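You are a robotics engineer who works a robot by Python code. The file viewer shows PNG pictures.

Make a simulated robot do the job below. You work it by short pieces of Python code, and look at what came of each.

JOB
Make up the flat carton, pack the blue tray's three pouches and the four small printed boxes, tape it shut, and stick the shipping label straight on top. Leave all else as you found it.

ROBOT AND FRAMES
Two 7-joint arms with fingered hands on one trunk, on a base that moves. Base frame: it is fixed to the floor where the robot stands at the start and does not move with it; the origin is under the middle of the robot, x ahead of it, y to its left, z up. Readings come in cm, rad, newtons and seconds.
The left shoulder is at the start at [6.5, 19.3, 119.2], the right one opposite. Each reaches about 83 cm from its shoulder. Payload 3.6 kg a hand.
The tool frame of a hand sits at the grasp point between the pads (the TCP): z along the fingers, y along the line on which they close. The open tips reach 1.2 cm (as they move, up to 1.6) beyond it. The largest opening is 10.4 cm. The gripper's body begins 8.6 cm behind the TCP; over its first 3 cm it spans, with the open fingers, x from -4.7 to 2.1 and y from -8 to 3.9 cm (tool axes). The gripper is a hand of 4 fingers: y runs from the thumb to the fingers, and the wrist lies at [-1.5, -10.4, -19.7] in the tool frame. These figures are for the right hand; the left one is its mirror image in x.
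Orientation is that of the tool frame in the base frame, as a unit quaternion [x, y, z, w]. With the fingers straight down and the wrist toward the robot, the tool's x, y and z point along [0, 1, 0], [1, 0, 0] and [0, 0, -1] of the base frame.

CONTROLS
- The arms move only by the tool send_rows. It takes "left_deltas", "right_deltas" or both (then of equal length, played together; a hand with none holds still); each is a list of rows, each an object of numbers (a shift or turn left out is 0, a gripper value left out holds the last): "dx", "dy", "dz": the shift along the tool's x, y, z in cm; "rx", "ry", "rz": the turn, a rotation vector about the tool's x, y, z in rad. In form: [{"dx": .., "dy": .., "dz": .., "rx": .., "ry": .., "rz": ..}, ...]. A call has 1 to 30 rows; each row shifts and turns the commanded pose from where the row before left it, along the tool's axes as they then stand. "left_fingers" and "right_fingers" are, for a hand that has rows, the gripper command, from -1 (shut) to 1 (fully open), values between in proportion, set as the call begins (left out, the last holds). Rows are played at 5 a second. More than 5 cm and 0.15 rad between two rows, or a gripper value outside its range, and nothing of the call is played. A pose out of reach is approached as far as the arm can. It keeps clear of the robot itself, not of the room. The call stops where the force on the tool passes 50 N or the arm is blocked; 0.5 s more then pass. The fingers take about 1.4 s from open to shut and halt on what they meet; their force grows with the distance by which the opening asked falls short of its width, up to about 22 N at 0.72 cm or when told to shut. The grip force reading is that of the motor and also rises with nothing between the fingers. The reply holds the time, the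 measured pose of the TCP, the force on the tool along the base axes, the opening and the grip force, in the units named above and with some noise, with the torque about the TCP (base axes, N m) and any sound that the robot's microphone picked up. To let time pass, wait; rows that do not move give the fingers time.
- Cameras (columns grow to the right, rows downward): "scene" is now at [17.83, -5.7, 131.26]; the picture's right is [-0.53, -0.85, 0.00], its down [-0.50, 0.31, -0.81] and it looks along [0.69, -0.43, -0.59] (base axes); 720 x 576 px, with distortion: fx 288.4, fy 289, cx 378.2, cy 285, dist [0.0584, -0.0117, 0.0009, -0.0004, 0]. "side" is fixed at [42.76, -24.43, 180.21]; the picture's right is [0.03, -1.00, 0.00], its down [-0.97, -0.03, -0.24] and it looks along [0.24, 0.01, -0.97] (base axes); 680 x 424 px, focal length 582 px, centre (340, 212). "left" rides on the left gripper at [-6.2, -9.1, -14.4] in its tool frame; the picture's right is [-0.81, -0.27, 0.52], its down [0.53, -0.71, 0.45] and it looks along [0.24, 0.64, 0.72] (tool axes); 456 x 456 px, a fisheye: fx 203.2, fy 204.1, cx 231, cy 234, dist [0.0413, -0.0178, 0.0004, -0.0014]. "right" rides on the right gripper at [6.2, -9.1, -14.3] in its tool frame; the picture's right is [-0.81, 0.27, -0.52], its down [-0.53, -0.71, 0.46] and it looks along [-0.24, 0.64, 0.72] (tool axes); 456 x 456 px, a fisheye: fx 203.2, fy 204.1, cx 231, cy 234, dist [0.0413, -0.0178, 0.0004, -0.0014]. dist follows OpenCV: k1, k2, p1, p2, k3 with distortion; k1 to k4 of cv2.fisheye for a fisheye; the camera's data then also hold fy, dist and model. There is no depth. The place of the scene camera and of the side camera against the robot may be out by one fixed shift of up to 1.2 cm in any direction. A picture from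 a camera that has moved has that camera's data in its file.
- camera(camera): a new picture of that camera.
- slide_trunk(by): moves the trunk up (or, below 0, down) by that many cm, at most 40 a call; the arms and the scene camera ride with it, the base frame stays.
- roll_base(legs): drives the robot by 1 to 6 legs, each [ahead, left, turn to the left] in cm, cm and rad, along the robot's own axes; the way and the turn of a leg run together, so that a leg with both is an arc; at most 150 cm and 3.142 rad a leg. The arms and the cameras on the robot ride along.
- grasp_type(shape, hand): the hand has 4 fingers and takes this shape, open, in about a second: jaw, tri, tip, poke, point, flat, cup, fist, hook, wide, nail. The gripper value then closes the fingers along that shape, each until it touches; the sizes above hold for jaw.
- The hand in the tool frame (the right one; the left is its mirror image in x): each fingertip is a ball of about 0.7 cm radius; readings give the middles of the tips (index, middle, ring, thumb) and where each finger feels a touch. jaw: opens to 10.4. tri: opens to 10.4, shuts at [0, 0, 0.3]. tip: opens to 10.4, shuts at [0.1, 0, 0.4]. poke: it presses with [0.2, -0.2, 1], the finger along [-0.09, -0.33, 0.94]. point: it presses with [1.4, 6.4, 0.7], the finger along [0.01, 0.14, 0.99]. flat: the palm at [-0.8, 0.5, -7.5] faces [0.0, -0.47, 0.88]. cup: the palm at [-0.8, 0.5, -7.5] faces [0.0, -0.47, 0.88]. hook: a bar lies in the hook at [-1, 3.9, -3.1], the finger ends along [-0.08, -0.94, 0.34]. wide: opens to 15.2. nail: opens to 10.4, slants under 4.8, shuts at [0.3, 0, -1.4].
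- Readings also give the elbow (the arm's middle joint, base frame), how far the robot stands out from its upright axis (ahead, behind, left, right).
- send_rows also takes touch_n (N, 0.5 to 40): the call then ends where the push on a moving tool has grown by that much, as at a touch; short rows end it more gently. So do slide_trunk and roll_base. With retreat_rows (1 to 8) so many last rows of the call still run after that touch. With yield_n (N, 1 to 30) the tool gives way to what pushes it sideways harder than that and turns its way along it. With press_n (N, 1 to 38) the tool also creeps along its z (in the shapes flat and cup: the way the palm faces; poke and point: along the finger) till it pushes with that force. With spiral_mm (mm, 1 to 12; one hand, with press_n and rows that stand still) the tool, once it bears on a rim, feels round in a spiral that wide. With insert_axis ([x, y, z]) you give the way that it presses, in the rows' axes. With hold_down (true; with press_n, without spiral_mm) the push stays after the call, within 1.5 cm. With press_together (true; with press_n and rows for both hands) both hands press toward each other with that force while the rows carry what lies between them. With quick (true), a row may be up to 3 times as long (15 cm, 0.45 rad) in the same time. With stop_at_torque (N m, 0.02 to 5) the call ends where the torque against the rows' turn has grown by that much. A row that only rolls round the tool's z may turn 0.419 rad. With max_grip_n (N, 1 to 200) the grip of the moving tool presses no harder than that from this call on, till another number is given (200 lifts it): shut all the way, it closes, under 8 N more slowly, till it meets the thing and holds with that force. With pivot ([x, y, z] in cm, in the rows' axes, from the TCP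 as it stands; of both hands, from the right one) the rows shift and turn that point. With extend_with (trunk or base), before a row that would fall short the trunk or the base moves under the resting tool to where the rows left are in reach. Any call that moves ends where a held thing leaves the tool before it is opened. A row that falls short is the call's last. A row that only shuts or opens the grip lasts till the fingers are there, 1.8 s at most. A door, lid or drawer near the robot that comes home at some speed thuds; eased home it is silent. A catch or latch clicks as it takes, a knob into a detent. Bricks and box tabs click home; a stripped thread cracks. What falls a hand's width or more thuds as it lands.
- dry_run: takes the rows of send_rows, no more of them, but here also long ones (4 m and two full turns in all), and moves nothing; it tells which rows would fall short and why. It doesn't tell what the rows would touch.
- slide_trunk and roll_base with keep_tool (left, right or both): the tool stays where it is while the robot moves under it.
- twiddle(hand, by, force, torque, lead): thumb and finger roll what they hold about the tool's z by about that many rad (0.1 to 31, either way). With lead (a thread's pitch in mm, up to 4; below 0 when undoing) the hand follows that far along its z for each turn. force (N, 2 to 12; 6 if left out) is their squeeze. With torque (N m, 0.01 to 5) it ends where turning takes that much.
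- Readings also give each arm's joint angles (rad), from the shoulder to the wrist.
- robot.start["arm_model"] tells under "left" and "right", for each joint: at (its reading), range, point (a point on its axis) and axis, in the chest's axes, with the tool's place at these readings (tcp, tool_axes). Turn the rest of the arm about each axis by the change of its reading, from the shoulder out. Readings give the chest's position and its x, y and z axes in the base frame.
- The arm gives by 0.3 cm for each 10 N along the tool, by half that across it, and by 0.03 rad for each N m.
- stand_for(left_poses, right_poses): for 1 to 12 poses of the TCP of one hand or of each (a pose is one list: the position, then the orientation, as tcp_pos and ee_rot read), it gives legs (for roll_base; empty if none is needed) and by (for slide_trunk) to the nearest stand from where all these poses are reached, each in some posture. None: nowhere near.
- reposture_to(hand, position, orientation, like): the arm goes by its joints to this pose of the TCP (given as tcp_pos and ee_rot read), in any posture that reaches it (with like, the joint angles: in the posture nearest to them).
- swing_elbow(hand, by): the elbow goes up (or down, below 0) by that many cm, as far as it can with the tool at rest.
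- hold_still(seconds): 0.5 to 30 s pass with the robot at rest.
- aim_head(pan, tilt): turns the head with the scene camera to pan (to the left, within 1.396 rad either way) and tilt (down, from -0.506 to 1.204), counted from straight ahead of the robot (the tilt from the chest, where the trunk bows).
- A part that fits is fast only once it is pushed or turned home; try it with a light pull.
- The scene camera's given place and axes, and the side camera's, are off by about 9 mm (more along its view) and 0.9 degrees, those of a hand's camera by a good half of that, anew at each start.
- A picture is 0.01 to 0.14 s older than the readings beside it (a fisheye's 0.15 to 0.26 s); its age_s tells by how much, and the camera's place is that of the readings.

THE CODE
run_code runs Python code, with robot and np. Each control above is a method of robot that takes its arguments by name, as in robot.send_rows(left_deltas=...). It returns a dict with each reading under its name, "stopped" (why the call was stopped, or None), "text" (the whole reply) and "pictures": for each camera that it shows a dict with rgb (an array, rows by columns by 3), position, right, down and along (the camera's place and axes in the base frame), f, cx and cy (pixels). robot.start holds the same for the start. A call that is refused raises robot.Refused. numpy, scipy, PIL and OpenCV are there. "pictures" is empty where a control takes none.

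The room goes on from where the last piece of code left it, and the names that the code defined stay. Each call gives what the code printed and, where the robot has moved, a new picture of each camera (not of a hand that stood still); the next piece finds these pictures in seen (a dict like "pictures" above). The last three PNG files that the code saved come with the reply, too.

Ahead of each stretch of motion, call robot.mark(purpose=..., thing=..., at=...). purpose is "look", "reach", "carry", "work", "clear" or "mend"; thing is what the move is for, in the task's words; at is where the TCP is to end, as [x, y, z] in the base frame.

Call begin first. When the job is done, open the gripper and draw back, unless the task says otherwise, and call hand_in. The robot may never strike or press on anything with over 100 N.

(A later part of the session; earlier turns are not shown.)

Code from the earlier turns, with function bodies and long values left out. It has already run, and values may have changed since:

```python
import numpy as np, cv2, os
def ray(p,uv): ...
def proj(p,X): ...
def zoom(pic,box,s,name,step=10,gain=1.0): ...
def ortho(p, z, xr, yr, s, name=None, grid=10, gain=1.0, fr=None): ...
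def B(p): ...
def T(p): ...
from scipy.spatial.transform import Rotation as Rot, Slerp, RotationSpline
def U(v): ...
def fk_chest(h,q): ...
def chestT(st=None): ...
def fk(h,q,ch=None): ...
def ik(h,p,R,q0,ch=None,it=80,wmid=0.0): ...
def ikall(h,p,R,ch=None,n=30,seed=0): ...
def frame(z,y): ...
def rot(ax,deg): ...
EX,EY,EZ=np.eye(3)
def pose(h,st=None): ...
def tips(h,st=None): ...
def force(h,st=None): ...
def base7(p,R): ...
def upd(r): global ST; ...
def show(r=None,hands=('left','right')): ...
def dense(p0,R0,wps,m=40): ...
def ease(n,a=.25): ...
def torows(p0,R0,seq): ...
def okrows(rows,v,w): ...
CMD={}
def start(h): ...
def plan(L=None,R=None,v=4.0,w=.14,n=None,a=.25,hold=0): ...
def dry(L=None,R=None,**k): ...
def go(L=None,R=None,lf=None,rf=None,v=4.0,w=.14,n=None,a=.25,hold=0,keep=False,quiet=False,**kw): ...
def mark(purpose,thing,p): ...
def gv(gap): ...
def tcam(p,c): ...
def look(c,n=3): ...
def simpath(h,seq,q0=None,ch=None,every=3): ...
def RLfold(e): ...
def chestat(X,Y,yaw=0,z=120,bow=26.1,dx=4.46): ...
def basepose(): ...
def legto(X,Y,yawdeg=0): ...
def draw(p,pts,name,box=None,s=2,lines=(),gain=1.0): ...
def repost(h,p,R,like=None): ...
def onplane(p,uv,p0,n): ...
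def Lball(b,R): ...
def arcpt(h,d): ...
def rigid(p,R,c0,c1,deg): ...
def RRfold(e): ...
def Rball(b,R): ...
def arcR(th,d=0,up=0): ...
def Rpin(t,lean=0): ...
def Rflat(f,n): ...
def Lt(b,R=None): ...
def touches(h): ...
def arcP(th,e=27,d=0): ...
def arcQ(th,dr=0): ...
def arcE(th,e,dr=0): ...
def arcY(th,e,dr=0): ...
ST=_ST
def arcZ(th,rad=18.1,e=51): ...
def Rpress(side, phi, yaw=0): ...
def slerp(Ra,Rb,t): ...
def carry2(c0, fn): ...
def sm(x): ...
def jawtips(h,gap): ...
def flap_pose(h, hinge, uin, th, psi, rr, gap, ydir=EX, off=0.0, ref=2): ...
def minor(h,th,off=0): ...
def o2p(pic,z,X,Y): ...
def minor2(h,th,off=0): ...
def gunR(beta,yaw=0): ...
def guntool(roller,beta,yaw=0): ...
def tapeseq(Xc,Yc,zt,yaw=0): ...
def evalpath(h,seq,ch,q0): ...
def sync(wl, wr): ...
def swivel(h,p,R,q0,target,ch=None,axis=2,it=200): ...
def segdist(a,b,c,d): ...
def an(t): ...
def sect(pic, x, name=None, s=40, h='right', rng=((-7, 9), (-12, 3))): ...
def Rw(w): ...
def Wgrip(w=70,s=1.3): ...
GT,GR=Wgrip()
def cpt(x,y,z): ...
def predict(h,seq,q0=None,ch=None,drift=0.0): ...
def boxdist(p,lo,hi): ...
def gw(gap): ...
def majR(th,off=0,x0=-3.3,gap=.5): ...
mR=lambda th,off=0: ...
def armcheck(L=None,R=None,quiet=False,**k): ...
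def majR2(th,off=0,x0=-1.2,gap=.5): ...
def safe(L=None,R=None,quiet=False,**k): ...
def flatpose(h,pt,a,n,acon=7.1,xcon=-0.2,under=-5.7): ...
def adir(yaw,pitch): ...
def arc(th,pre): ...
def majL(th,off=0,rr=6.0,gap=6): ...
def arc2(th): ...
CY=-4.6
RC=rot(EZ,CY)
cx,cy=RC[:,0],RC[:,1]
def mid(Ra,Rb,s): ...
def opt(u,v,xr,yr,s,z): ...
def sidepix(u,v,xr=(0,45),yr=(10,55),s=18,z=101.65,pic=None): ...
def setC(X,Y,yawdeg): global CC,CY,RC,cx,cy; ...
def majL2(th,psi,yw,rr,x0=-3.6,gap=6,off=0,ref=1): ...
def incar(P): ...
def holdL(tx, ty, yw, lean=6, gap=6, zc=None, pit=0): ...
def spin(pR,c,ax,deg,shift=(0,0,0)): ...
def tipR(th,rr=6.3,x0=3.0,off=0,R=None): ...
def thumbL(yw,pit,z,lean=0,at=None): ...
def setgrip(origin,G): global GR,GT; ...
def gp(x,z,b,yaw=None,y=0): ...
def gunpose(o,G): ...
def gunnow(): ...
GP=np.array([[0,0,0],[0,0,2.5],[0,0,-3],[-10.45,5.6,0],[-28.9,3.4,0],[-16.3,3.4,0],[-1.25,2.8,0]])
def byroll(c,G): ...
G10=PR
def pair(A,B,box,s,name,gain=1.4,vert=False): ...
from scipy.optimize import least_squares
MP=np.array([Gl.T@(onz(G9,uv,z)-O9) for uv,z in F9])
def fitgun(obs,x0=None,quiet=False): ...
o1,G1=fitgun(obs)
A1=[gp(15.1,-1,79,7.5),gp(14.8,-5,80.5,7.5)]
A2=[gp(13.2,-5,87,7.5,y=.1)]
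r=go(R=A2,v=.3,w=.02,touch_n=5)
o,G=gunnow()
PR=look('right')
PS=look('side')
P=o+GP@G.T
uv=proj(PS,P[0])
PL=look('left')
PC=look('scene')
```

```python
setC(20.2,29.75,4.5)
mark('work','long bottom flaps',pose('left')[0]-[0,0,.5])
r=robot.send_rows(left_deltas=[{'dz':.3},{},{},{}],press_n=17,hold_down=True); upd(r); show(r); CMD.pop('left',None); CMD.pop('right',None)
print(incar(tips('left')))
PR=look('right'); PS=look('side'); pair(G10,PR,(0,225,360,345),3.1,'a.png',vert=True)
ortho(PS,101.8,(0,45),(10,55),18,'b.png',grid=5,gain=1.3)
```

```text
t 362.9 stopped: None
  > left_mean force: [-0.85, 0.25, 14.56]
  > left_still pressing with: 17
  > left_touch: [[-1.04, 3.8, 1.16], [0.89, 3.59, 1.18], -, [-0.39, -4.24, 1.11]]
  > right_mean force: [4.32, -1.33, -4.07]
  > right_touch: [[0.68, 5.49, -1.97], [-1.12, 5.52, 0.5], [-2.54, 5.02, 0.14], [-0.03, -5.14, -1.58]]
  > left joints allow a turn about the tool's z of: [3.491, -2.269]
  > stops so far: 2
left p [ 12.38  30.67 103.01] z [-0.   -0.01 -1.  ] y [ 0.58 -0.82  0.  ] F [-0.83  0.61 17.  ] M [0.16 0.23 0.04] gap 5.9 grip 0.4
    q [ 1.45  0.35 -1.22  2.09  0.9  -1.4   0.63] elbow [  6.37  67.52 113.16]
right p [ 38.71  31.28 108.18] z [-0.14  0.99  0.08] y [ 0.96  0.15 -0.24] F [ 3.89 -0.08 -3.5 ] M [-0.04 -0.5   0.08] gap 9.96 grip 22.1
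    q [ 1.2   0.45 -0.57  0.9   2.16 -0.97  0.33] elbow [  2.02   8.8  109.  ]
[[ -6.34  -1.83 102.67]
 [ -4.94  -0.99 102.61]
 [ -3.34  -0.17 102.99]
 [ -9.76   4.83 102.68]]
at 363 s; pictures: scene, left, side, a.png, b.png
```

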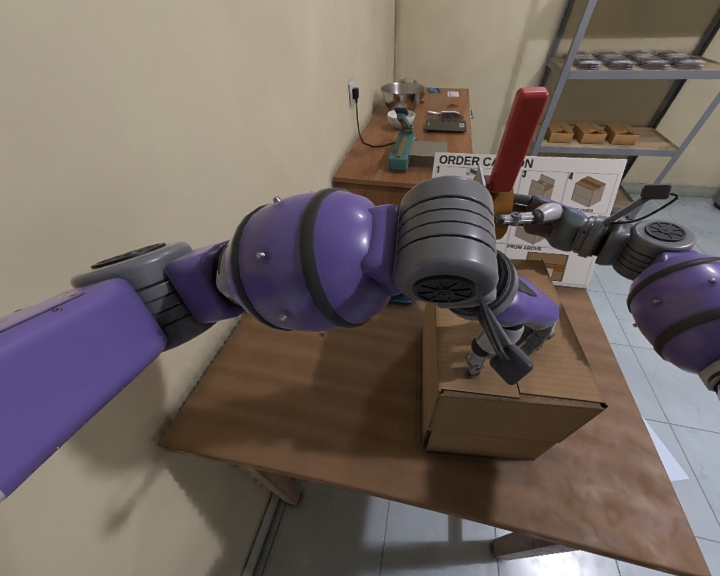

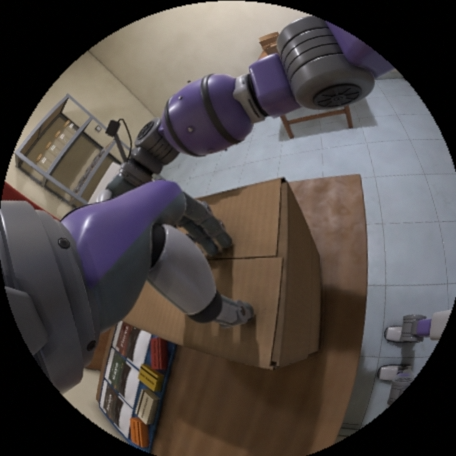

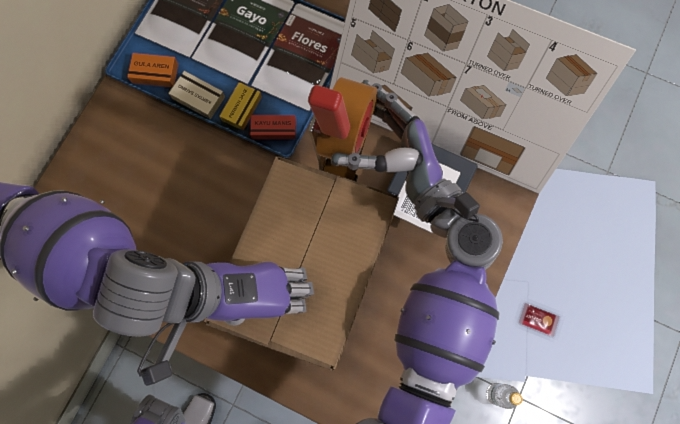

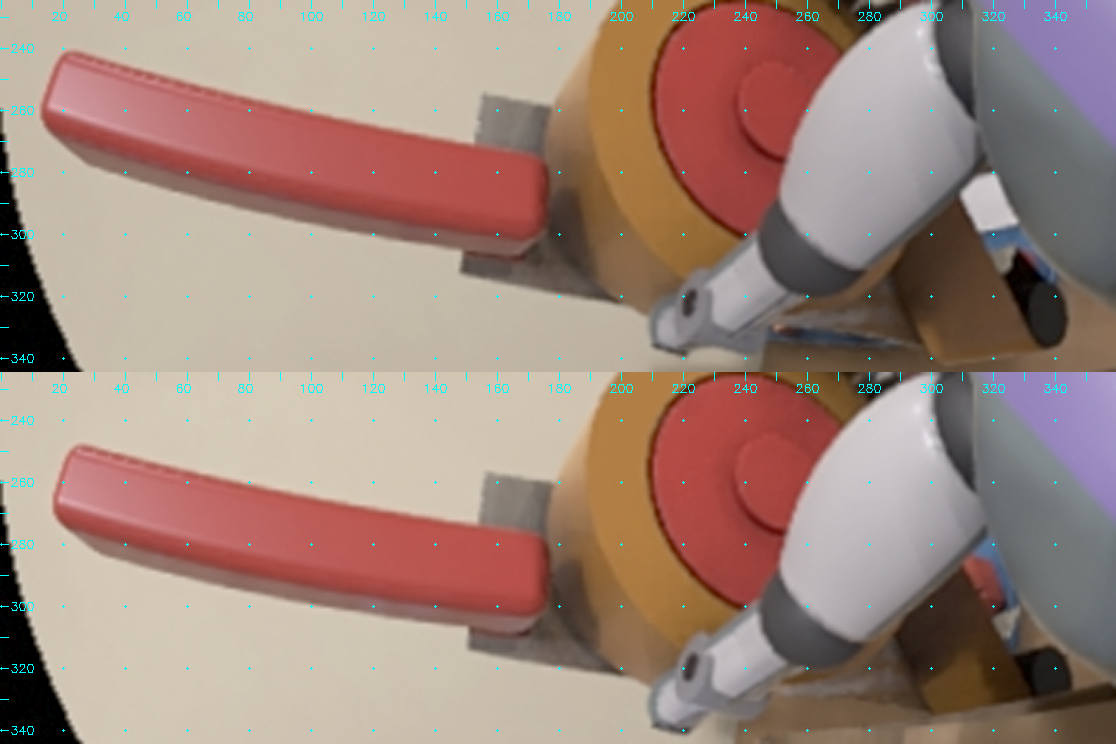

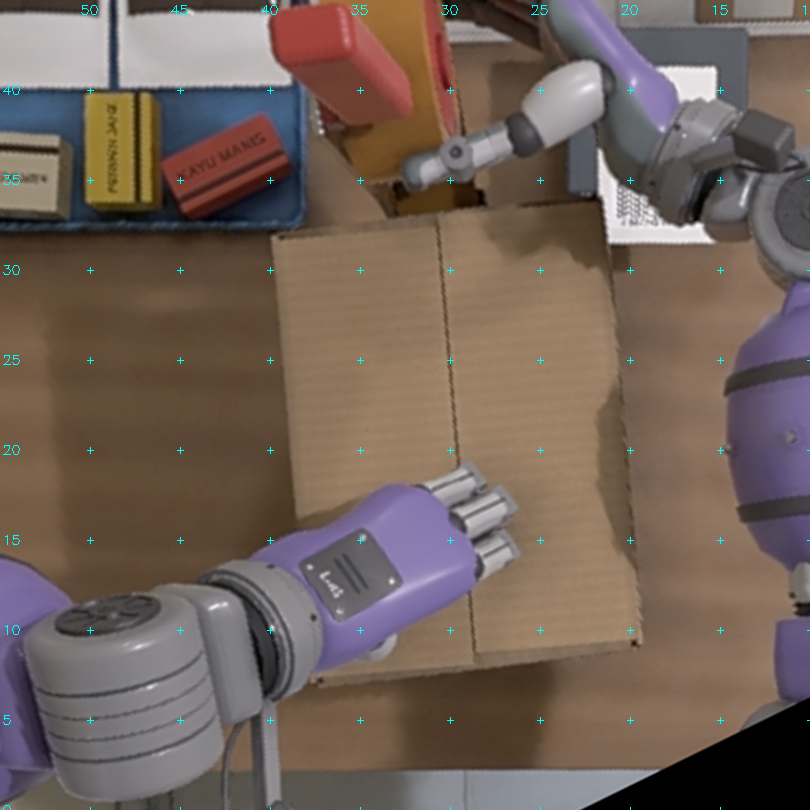

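```python
from scipy import ndimage as ndi
def redsd(pic,up=3):
    im=cv2.resize(pic['rgb'],None,fx=up,fy=up,interpolation=cv2.INTER_CUBIC).astype(float)+4
    r_,g_,b_=im[...,0],im[...,1],im[...,2]
    m=((r_-g_)/(r_+g_+b_)>.125)&((g_-b_)/(r_-b_+1)<.27)
    m=ndi.binary_fill_holes(ndi.binary_opening(ndi.binary_closing(m,iterations=3),iterations=2))
    return (ndi.distance_transform_edt(~m)-ndi.distance_transform_edt(m))/up,m
def sdat(sd,uv,up=3): return ndi.map_coordinates(sd,[(uv[:,1]+.5)*up-.5,(uv[:,0]+.5)*up-.5],order=1,mode='nearest')
sd,m=redsd(G10); lab,n_=ndi.label(m)
def contour_of(pt):
    c=max(cv2.findContours((lab==lab[pt[1]*3,pt[0]*3]).astype(np.uint8),cv2.RETR_EXTERNAL,cv2.CHAIN_APPROX_NONE)[0],key=len)[:,0,:]; return (c+.5)/3-.5
def ongun(pic,uv,o,G,s):
    c,d=ray(pic,uv) if isinstance(ray(pic,uv),tuple) else (np.array(pic['position']),ray(pic,uv))
    t=((o+G[:,2]*s-c)@G[:,2])/(d@G[:,2]); return G.T@(c+t*d-o)
ch_=contour_of((100,275))[::9]; cr=contour_of((222,255))[::7]; EM=[]
for u,v in ch_:
    line=262+(u-13)*(298-262)/(175-13)+6*np.sin(np.pi*(u-13)/162)
    if v<line-3 or (u<16) or (u>173 and v<296): EM.append(ongun(G10,(u,v),o1,G1,1.7))
    elif 30<u<145 and v>line: EM.append(ongun(G10,(u,v),o1,G1,-1.4))
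for u,v in cr:
    if np.hypot(*(ongun(G10,(u,v),o1,G1,2.5)[:2]-[-10.45,5.6]))>3.3 and (u<228 or v<229): EM.append(ongun(G10,(u,v),o1,G1,2.5))
EM=np.array(EM); print(len(EM))
def track(pic=None,extra=(),quiet=False,name=None):
    pic=pic or look('right'); sd,m=redsd(pic); o,G=gunnow(); c0=o+G@[-10.45,5.6,0]
    def un(x):
        G_=G@Rot.from_rotvec(x[3:]/10).as_matrix(); return c0+G@x[:3]-G_@[-10.45,5.6,0],G_
    def res(x):
        o_,G_=un(x); e=[(proj(p,o_+G_@np.array(m_,float))-uv)*w for p,m_,uv,w in extra]
        return np.r_[sdat(sd,proj(pic,o_+EM@G_.T))*.5,x*[2,2,3,8,.3,.3],np.concatenate(e) if e else []]
    s=least_squares(res,np.zeros(6),loss='soft_l1',f_scale=.5,diff_step=None,x_scale=.1,jac='3-point'); o_,G_=un(s.x)
    if not quiet: print('shift',s.x[:3],'turn',np.degrees(s.x[3:]/10),'rms',np.sqrt(np.mean((2*s.fun[:len(EM)])**2)).round(2),'roller',incar(o_),'beta',np.degrees(np.arctan2(-G_[2,0],G_[:,0]@cx)).round(1),'axis',RC.T@G_[:,2])
    if name: draw(pic,list(o_+EM@G_.T)+[o_+G_@[0.1,0,2.5]],name,(0,190,400,400),2.7,gain=1.4)
    return o_,G_
o2,G2=track(PR,name='a.png')
```

```text
code167:5: RuntimeWarning: divide by zero encountered in divide
  m=((r_-g_)/(r_+g_+b_)>.125)&((g_-b_)/(r_-b_+1)<.27)
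code167:5: RuntimeWarning: invalid value encountered in divide
  m=((r_-g_)/(r_+g_+b_)>.125)&((g_-b_)/(r_-b_+1)<.27)
148
shift [-0.01  0.01  0.02] turn [-0.38 -1.71  1.01] rms 0.48 roller [14.49  0.08 96.72] beta 82.5 axis [ 0.06 -1.    0.03]
at 363 s; pictures: a.png
```

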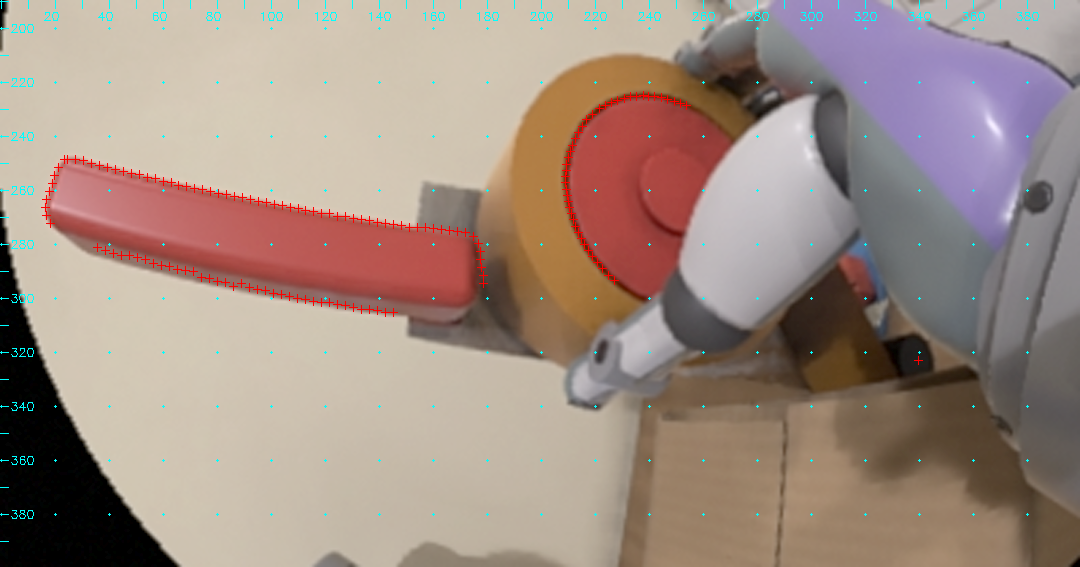

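```python
setgrip(o2,G2)
def gq(x,z,b,yaw=0,y=0): return guntool(cpt(x,y,z),b,CY+yaw)
S1=[gq(14.35,98,83,2.8),gq(14.35,100,83,2.5),gq(14.35,101.2,83,2.3)]+[gq(12.6+1.75*np.cos(a),101.25+1.78*np.sin(a),82,2.3*(1-a/1.57)) for a in np.radians([30,60,90])]+[gq(11.0,103.0,80)]
if safe(R=S1,v=.6,w=.04,quiet=True):
    mark('work','tape on the bottom seam',S1[-1][0])
    r=go(R=S1,v=.6,w=.04,hold=2)
    o,G=track(name='a.png'); PS=look('side'); ortho(PS,101.8,(0,45),(10,55),18,'b.png',grid=5,gain=1.3)
```

```text
t 368.1 stopped: None
  > left_mean force: [-0.35, 0.43, 16.55]
  > left_still pressing with: 17
  > left_touch: [[-1.05, 3.74, 1.26], [0.77, 3.57, 1.22], -, [-0.42, -4.21, 1.07]]
  > right_mean force: [0.29, -0.01, -4.08]
  > right_touch: [[0.78, 5.55, -1.85], [-1.07, 5.41, 0.53], [-2.62, 4.83, 0.15], [0.01, -5.03, -1.48]]
  > right joints allow a turn about the tool's z of: [1.571, -1.222]
  > heard: rip, rip
  > stops so far: 2
right p [ 34.49  30.44 114.67] z [-0.09  0.99  0.12] y [ 0.97  0.11 -0.2 ] F [ 1.17  0.1  -3.3 ] M [-0.06 -0.01  0.01] gap 10.04 grip 22.2
    q [ 1.09  0.64 -0.56  1.35  2.13 -0.77  0.59] elbow [ -1.99   3.63 108.51]
    err right [-0.26  0.13  0.05] 0.7 rows 22
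shift [ 0.05  0.13 -0.13] turn [ 0.15  0.01 -0.58] rms 0.47 roller [ 10.66   0.37 103.1 ] beta 81.1 axis [-0.   -1.   -0.01]
at 368 s; pictures: scene, right, side, a.png, b.png
```

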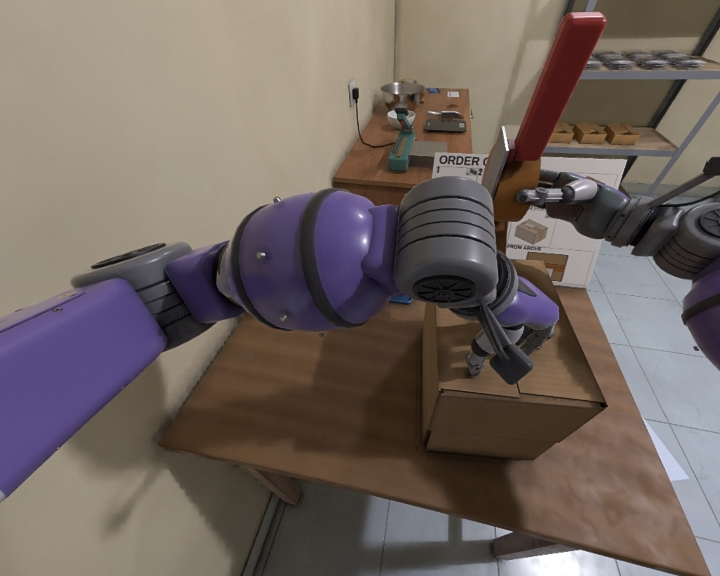

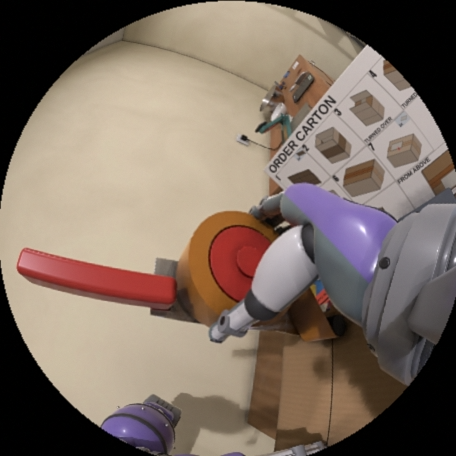

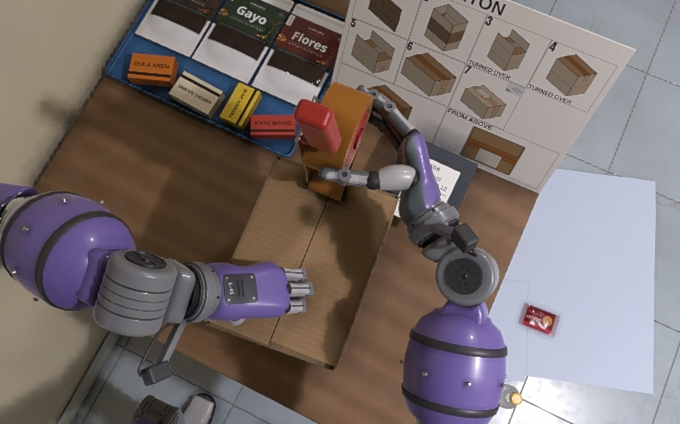

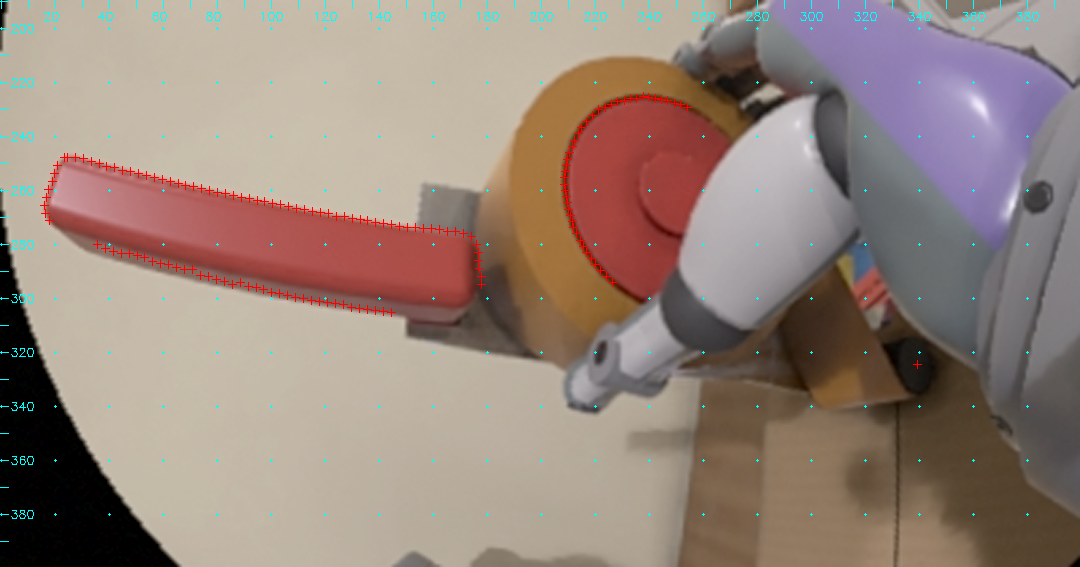

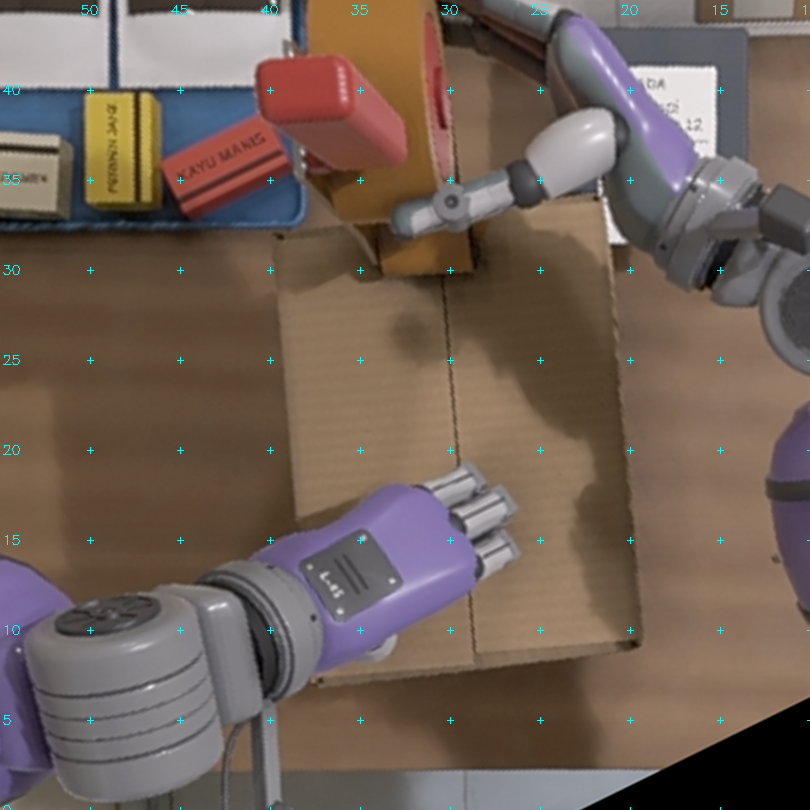

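```python
setgrip(o,G)
S2=[gq(10.6,102.72,81,1.5,y=.3),gq(9,102.7,79,2,y=.15)]
r=go(R=S2,v=.5,w=.04,hold=2)
o,G=track()
```

```text
t 370.4 stopped: None
  > left_mean force: [0.2, -0.32, 16.58]
  > left_still pressing with: 17
  > left_touch: [[-1.09, 3.92, 1.25], [0.8, 3.65, 1.23], -, [-0.43, -4.19, 1.04]]
  > right_mean force: [0.94, -0.52, 1.61]
  > right_touch: [[0.8, 5.41, -1.87], [-1.04, 5.41, 0.49], [-2.5, 4.88, 0.16], [0.17, -5.16, -1.46]]
  > right joints allow a turn about the tool's z of: [1.745, -1.396]
  > heard: rip
  > stops so far: 2
right p [ 32.71  30.1  114.45] z [-0.12  0.99  0.11] y [ 0.98  0.13 -0.17] F [0.91 0.42 2.  ] M [-0.07  0.12  0.  ] gap 10.0 grip 21.9
    q [ 1.04  0.67 -0.53  1.42  2.15 -0.78  0.56] elbow [ -2.99   2.89 107.81]
    err right [ 0.28 -0.16  0.05] 0.7 rows 11
shift [-0.17 -0.12  0.04] turn [ 0.18  1.2  -0.87] rms 0.46 roller [  8.84   0.17 102.98] beta 80.4 axis [ 0.03 -1.   -0.02]
at 370 s; pictures: scene, right, side
```

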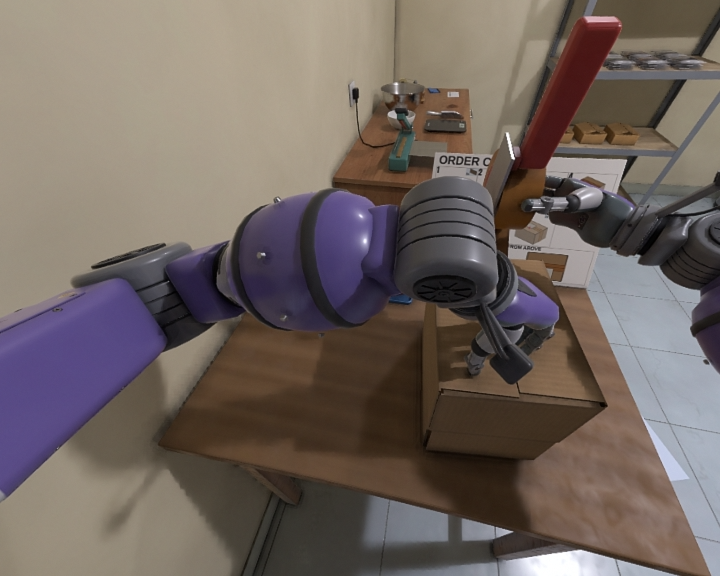

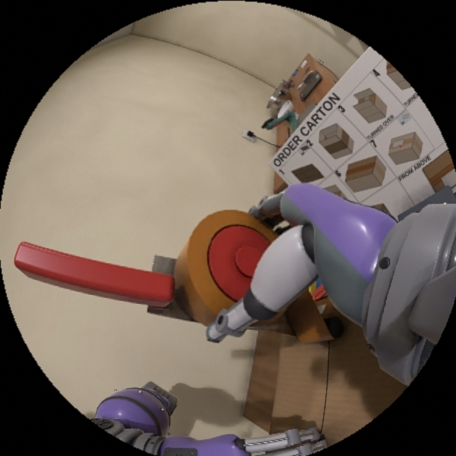

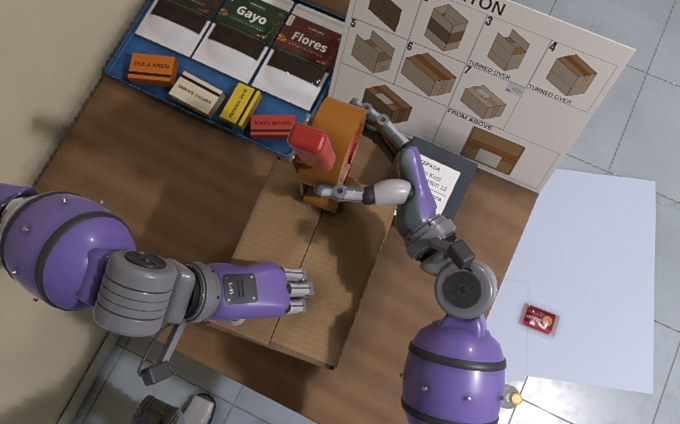

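```python
S3=[gq(4.6,102.62,79,2,y=-.1)]
pl,Rl=pose('left'); tL=(tips('left')-pl)@Rl; th0=tips('left')[3].copy()
def thumbL(yw,pit,z,lean=0,dy=0):
    R=rot(cy,-pit)@rot(cx,-lean)@rot(EZ,yw)@frame(-EZ,cx); c=np.r_[th0[:2],z]+cy*dy
    return c-R@tL[3],R
def lev(yw,lean,gapz,z,dy):
    for pit in np.arange(-5,30,.2):
        p,R=thumbL(yw,pit,z,lean,dy); t=tL@R.T
        if t[:3,2].min()-t[3,2]>=gapz: return p,R
LS=[lev(-57,-3,.6,102.5,0),lev(-35,8,.7,102.45,.1),lev(-12,22,.6,102.45,.3),lev(3,32,.3,102.45,.45),lev(3,32,-.1,102.4,.45)]
for p,R in LS: print(incar(tL@R.T+p).round(1).tolist(),'cam',incar(p+R@[-6.2,-9.1,-14.4]).round(1),'wrist',incar(p+R@[1.5,-10.4,-19.7]).round(1))
print(safe(L=LS,v=1.5,w=.11),safe(R=S3,v=.8))
rows,seq=plan(L=LS,v=1.5,w=.11)
for d in (0,.3): print([ (x[2].round().tolist()) for x in predict('left',seq['left'],drift=d)][::2])
```

```text
[[-6.2, -1.7, 103.1], [-4.7, -0.9, 103.5], [-3.4, 0.1, 104.3], [-9.7, 4.8, 102.5]] cam [-21.4   5.1 114.6] wrist [-17.4  10.1 121.5]
[[-4.0, 0.3, 103.4], [-2.9, 1.5, 103.2], [-1.9, 3.0, 103.4], [-9.7, 4.9, 102.4]] cam [-18.3   4.9 116.9] wrist [-15.2  12.7 121.3]
[[-2.7, 3.2, 103.9], [-2.2, 4.7, 103.3], [-1.8, 6.4, 103.1], [-9.7, 5.1, 102.4]] cam [-17.7   6.  117.2] wrist [-17.6  15.2 119.2]
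[[-2.5, 5.1, 104.3], [-2.3, 6.5, 103.3], [-2.2, 8.2, 102.8], [-9.7, 5.2, 102.4]] cam [-18.4   7.6 116.7] wrist [-20.1  16.9 116.8]
[[-2.5, 5.1, 103.8], [-2.2, 6.5, 102.9], [-2.2, 8.2, 102.3], [-9.7, 5.2, 102.4]] cam [-17.5   7.6 117.1] wrist [-19.3  16.9 117.3]
left clear {'wall': (6.0, 'elbow', 15)} end elbow [[-2.0, 71.0, 104.0], [-1.0, 71.0, 105.0]] q [ 1.07  0.47 -1.15  2.4   0.15 -1.58  1.67]
right clear {'carton': (7.2, 'forearm', 6)} end elbow [[-7.0, 0.0, 107.0], [-7.0, 4.0, 104.0]] q [ 0.82  0.62 -0.27  1.62  1.95 -0.87  0.7 ]
True True
[[6.0, 67.0, 113.0], [6.0, 67.0, 114.0], [6.0, 66.0, 113.0], [5.0, 67.0, 112.0], [4.0, 68.0, 110.0], [3.0, 69.0, 109.0], [1.0, 70.0, 107.0], [-1.0, 71.0, 105.0], [-2.0, 71.0, 104.0]]
[[6.0, 68.0, 114.0], [7.0, 67.0, 115.0], [7.0, 67.0, 115.0], [6.0, 68.0, 114.0], [5.0, 69.0, 113.0], [4.0, 70.0, 111.0], [3.0, 71.0, 110.0], [0.0, 72.0, 107.0], [-1.0, 72.0, 105.0]]
at 370 s; pictures: scene, side
```

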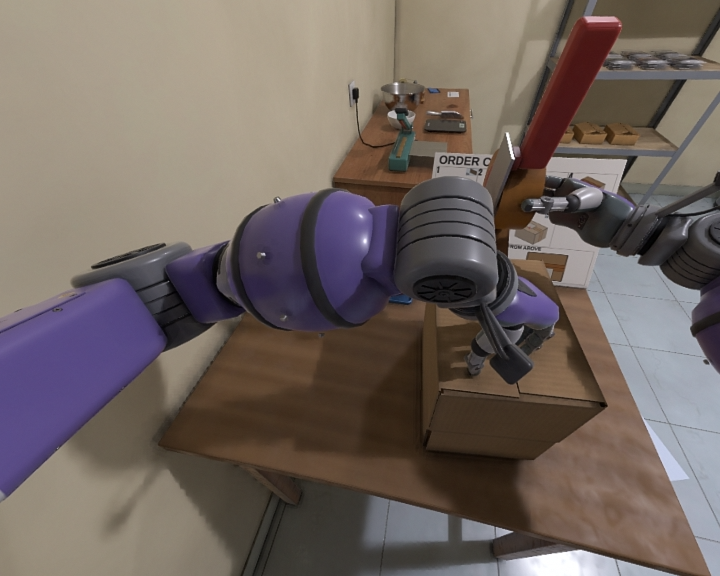

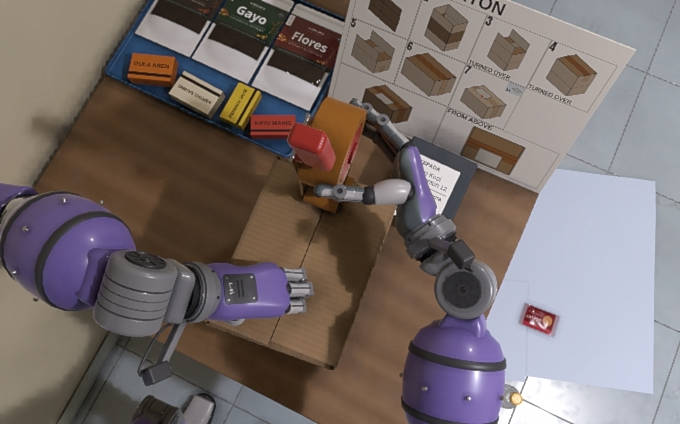

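```python
r=go(R=S3,v=.8,hold=1)
if not r['stopped']:
    r=robot.slide_trunk(by=4,keep_tool='both'); upd(r); show(r)
    print(start('right')[0],pose('right')[0],incar(tips('left')))
o,G=track(); PS=look('side'); ortho(PS,101.8,(0,45),(10,55),18,'b.png',grid=5,gain=1.3)
```

```text
t 372.1 stopped: None
  > left_still pressing with: 17
  > left_touch: [[-0.97, 3.9, 1.19], [0.82, 3.58, 1.22], -, [-0.45, -4.23, 1.09]]
  > right_touch: [[0.75, 5.47, -1.91], [-1.02, 5.38, 0.48], [-2.39, 4.74, 0.22], [0.24, -5.16, -1.48]]
  > right joints allow a turn about the tool's z of: [2.094, -1.745]
  > heard: rip, rip
  > stops so far: 2
right p [ 27.96  29.72 114.33] z [-0.14  0.99  0.1 ] y [ 0.97  0.15 -0.16] F [0.47 0.88 4.1 ] M [-0.05  0.11  0.01] gap 9.86 grip 22.4
    q [ 0.9   0.76 -0.47  1.62  2.16 -0.73  0.59] elbow [ -6.84   0.32 107.04]
    err right [-0.11  0.06  0.01] 0.6 rows 8
t 373.5 stopped: None
  > left_still pressing with: 17
  > left_touch: [[-0.93, 3.85, 1.25], [0.8, 3.56, 1.16], -, [-0.42, -4.13, 1.14]]
  > right_touch: [[0.82, 5.48, -1.94], [-1.03, 5.48, 0.55], [-2.39, 4.9, 0.12], [0.27, -5.1, -1.48]]
  > stops so far: 2
left p [ 12.31  30.6  102.95] z [-0.   -0.01 -1.  ] y [ 0.58 -0.82  0.  ] F [-0.16  0.59 21.1 ] M [0.21 0.28 0.05] gap 5.92 grip 0.9
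    q [ 1.29  0.37 -1.31  1.97  0.86 -1.25  0.56] elbow [  3.1   68.12 117.19]
right p [ 27.96  29.7  114.3 ] z [-0.13  0.99  0.1 ] y [ 0.97  0.15 -0.17] F [0.95 0.33 6.2 ] M [-0.15  0.23  0.03] gap 9.96 grip 21.5
    q [ 0.79  0.67 -0.5   1.42  2.22 -0.8   0.42] elbow [ -7.84   2.72 110.43]
[ 27.96  29.7  114.3 ] [ 27.96  29.7  114.3 ] [[ -6.41  -1.9  102.61]
 [ -4.91  -1.15 102.53]
 [ -3.41  -0.24 102.93]
 [ -9.77   4.7  102.6 ]]
shift [-0.38 -0.17 -0.03] turn [-0.01  1.8  -1.62] rms 0.42 roller [  3.9    0.2  103.05] beta 80.8 axis [ 0.05 -1.   -0.03]
at 373 s; pictures: scene, right, side, b.png
```

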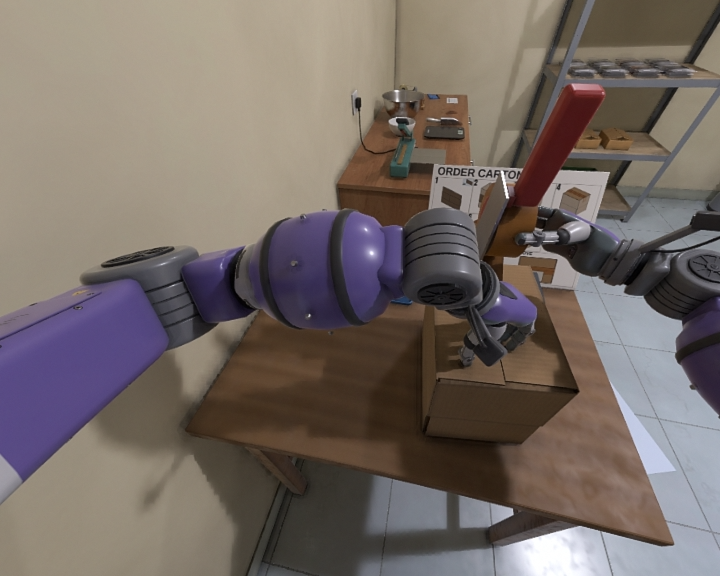

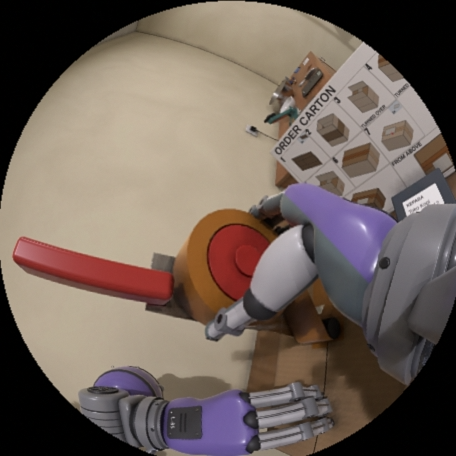

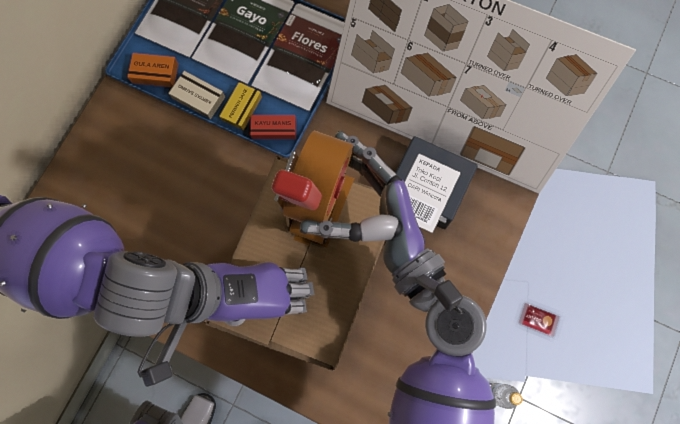

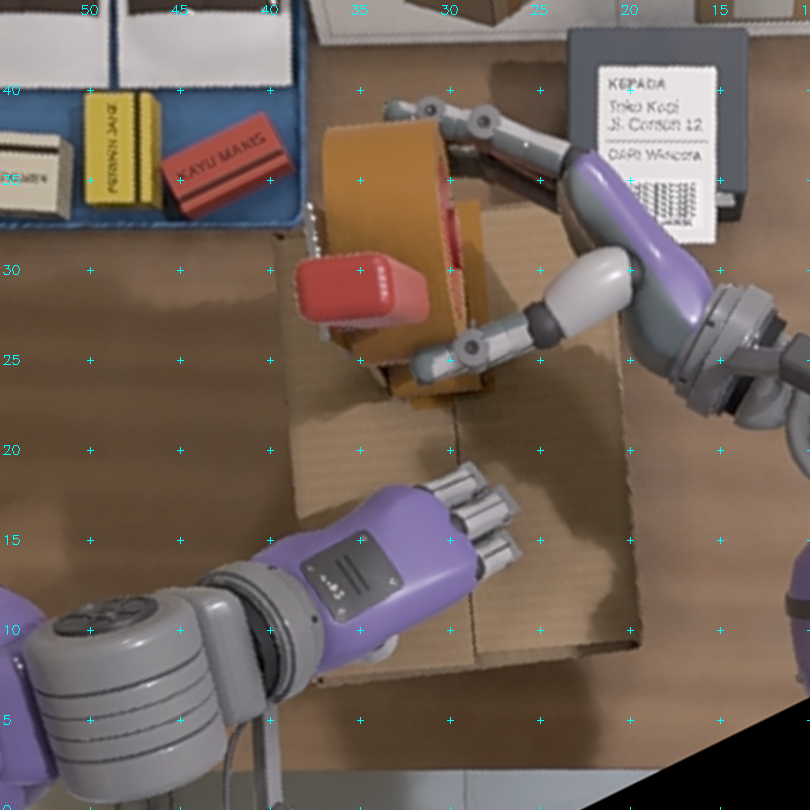

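```python
setgrip(o,G)
pl,Rl=pose('left'); tL=(tips('left')-pl)@Rl; th0=tips('left')[3].copy(); CMD.pop('left',None)
LS=[lev(-55,2,.6,102.6,0),lev(-35,9,.7,102.6,.1),lev(-12,20,.6,102.6,.3),lev(4,29,.3,102.6,.45),lev(4,29,-.1,102.55,.45)]
print(incar(tL@LS[-1][1].T+LS[-1][0]).round(1).tolist(),'cam',incar(LS[-1][0]+LS[-1][1]@[-6.2,-9.1,-14.4]))
if safe(L=LS,v=1.5,w=.11):
    mark('work','carton',LS[-1][0])
    r=go(L=LS,v=1.5,w=.11,hold=1); print(incar(tips('left')),force('right'))
PS=look('side'); ortho(PS,101.8,(0,45),(10,55),18,'b.png',grid=5,gain=1.3)
```

```text
[[-2.5, 5.2, 103.8], [-2.3, 6.6, 103.0], [-2.4, 8.3, 102.5], [-9.8, 5.1, 102.5]] cam [-17.35   6.59 117.52]
left clear {'wall': (6.1, 'elbow', 12)} end elbow [[-5.0, 71.0, 108.0], [-6.0, 70.0, 107.0]] q [ 0.82  0.42 -1.09  2.26  0.08 -1.5   1.56]
t 377.2 stopped: None
  > left_touch: [-, -, [3.16, 3.83, 0.77], [0.24, -3.9, 1.23]]
  > right_touch: [[0.98, 5.45, -1.75], [-0.95, 5.36, 0.5], [-2.29, 4.81, 0.13], [0.36, -5.07, -1.46]]
  > left joints allow a turn about the tool's z of: [4.887, -0.698]
  > stops so far: 2
left p [ 13.88  34.93 103.47] z [ 0.2  -0.48 -0.86] y [0.98 0.15 0.14] F [ 3.87  0.69 18.7 ] M [-0.01  0.37  0.14] gap 6.3 grip 0.0
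    q [ 0.84  0.45 -1.11  2.27  0.1  -1.49  1.6 ] elbow [ -5.41  70.67 107.44]
    err left [0.17 0.11 0.11] 0.6 rows 16
[[ -2.16   5.24 103.93]
 [ -2.14   6.7  103.06]
 [ -2.04   8.27 102.65]
 [ -9.4    5.07 102.82]] [0.5  0.12 4.9 ]
at 377 s; pictures: scene, left, side, b.png
```

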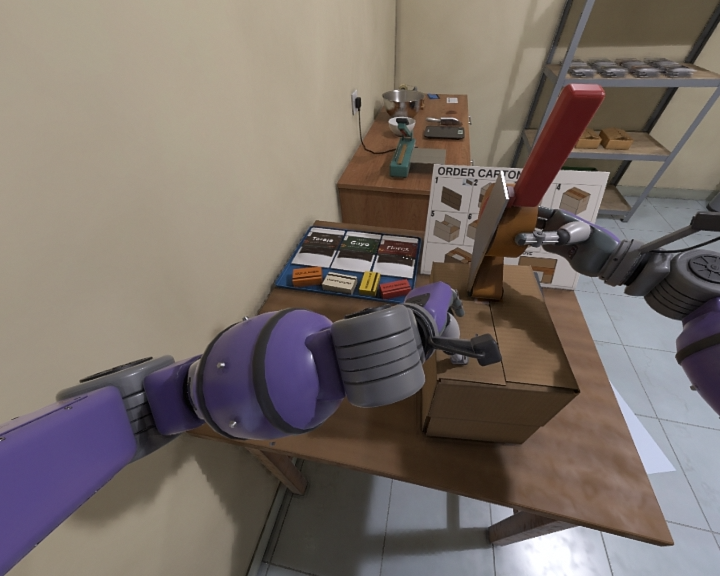

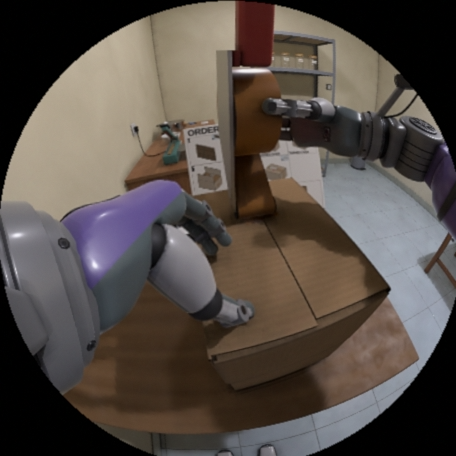

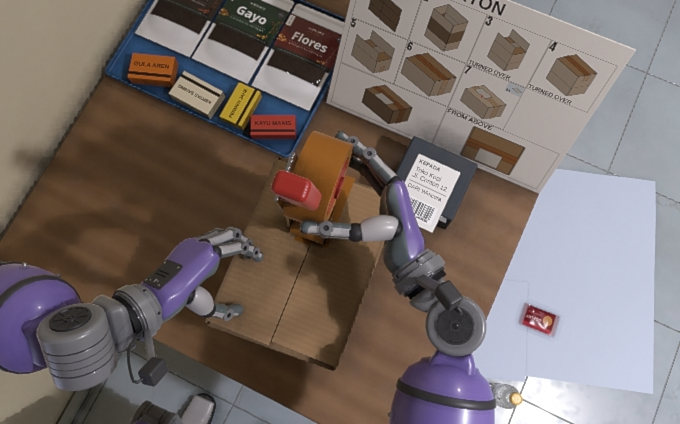

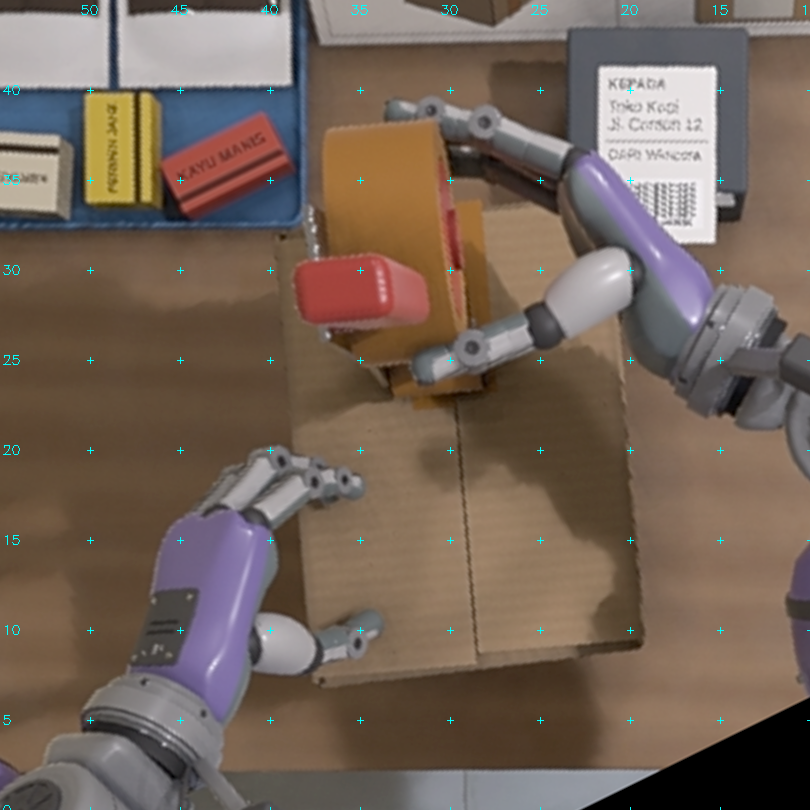

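```python
S4=[gq(0,103.0,70,2,y=.1),gq(-5,102.97,52,1.5,y=0),gq(-10,102.95,36,1.5,y=0)]
rest=[gq(-11.55,103.0,33,1.5),gq(-13.3,101.25,32,2),gq(-13.3,94.3,32,2),gq(-13.8,94.3,55,2)]
print(safe(R=S4+rest,v=1.2,w=.06))
for p,R in S4+rest:
    G=R@GR.T; P=p-G@GT+GP@G.T; print('hend',P[4].round(1),'wrist',(p+R@[-1.5,-10.4,-19.7]).round(1),'cam',(p+R@[6.2,-9.1,-14.3]).round(1))
mark('work','tape on the bottom seam',S4[-1][0])
r=go(R=S4,v=1.2,w=.06,hold=2)
o,G=track(name='a.png'); PS=look('side'); ortho(PS,101.8,(0,45),(10,55),18,'b.png',grid=5,gain=1.3)
```

```text
right clear {'carton': (6.1, 'forearm', 15)} end elbow [[-30.0, 5.0, 104.0], [-30.0, 12.0, 101.0]] q [-0.1   0.28  0.24  1.89  2.1  -1.21 -0.17]
True
hend [ 13.5  29.1 131.3] wrist [ 14.3   8.5 111.6] cam [ 14.8  13.5 119.7]
hend [  0.2  27.8 127.8] wrist [  6.9   7.9 108.6] cam [  4.9  12.5 116.6]
hend [-11.   26.7 122.7] wrist [  0.7   7.4 105.5] cam [ -3.4  11.8 112.8]
hend [-13.6  26.5 121.6] wrist [ -0.9   7.2 104.9] cam [ -5.4  11.6 112. ]
hend [-15.6  26.1 119.4] wrist [ -2.5   7.  102.9] cam [ -7.2  11.3 110. ]
hend [-15.6  26.1 112.5] wrist [-2.5  7.  96. ] cam [ -7.2  11.3 103. ]
hend [ -7.3  27.1 119.9] wrist [ -1.4   7.1 100.5] cam [ -3.   11.8 108.6]
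t 383.0 stopped: None
  > left_mean force: [0.54, 0.87, 18.95]
  > left_touch: [-, -, [3.06, 3.75, 0.85], [0.52, -3.95, 0.98]]
  > right_mean force: [0.47, -0.45, 4.09]
  > right_touch: [[0.86, 5.43, -1.76], [-0.94, 5.51, 0.52], [-2.54, 4.85, 0.09], [0.05, -5.13, -1.41]]
  > right joints allow a turn about the tool's z of: [3.84, -2.618]
  > heard: rip, rip, rip
  > stops so far: 2
right p [  5.2   27.85 113.37] z [-0.16  0.99  0.05] y [0.8  0.1  0.59] F [ 0.49 -0.1   4.2 ] M [ 0.08 -0.59  0.04] gap 9.91 grip 22.4
    q [-0.04  0.48  0.12  1.98  2.44 -1.06 -0.52] elbow [-28.04   6.34 102.46]
    err right [ 0.1   0.17 -0.25] 1.3 rows 27
shift [0.18 0.12 0.03] turn [-1.   -1.06  3.02] rms 1.14 roller [ -8.87  -0.17 103.12] beta 31.7 axis [ 0.01 -1.    0.03]
at 383 s; pictures: scene, right, left, side, a.png, b.png
```

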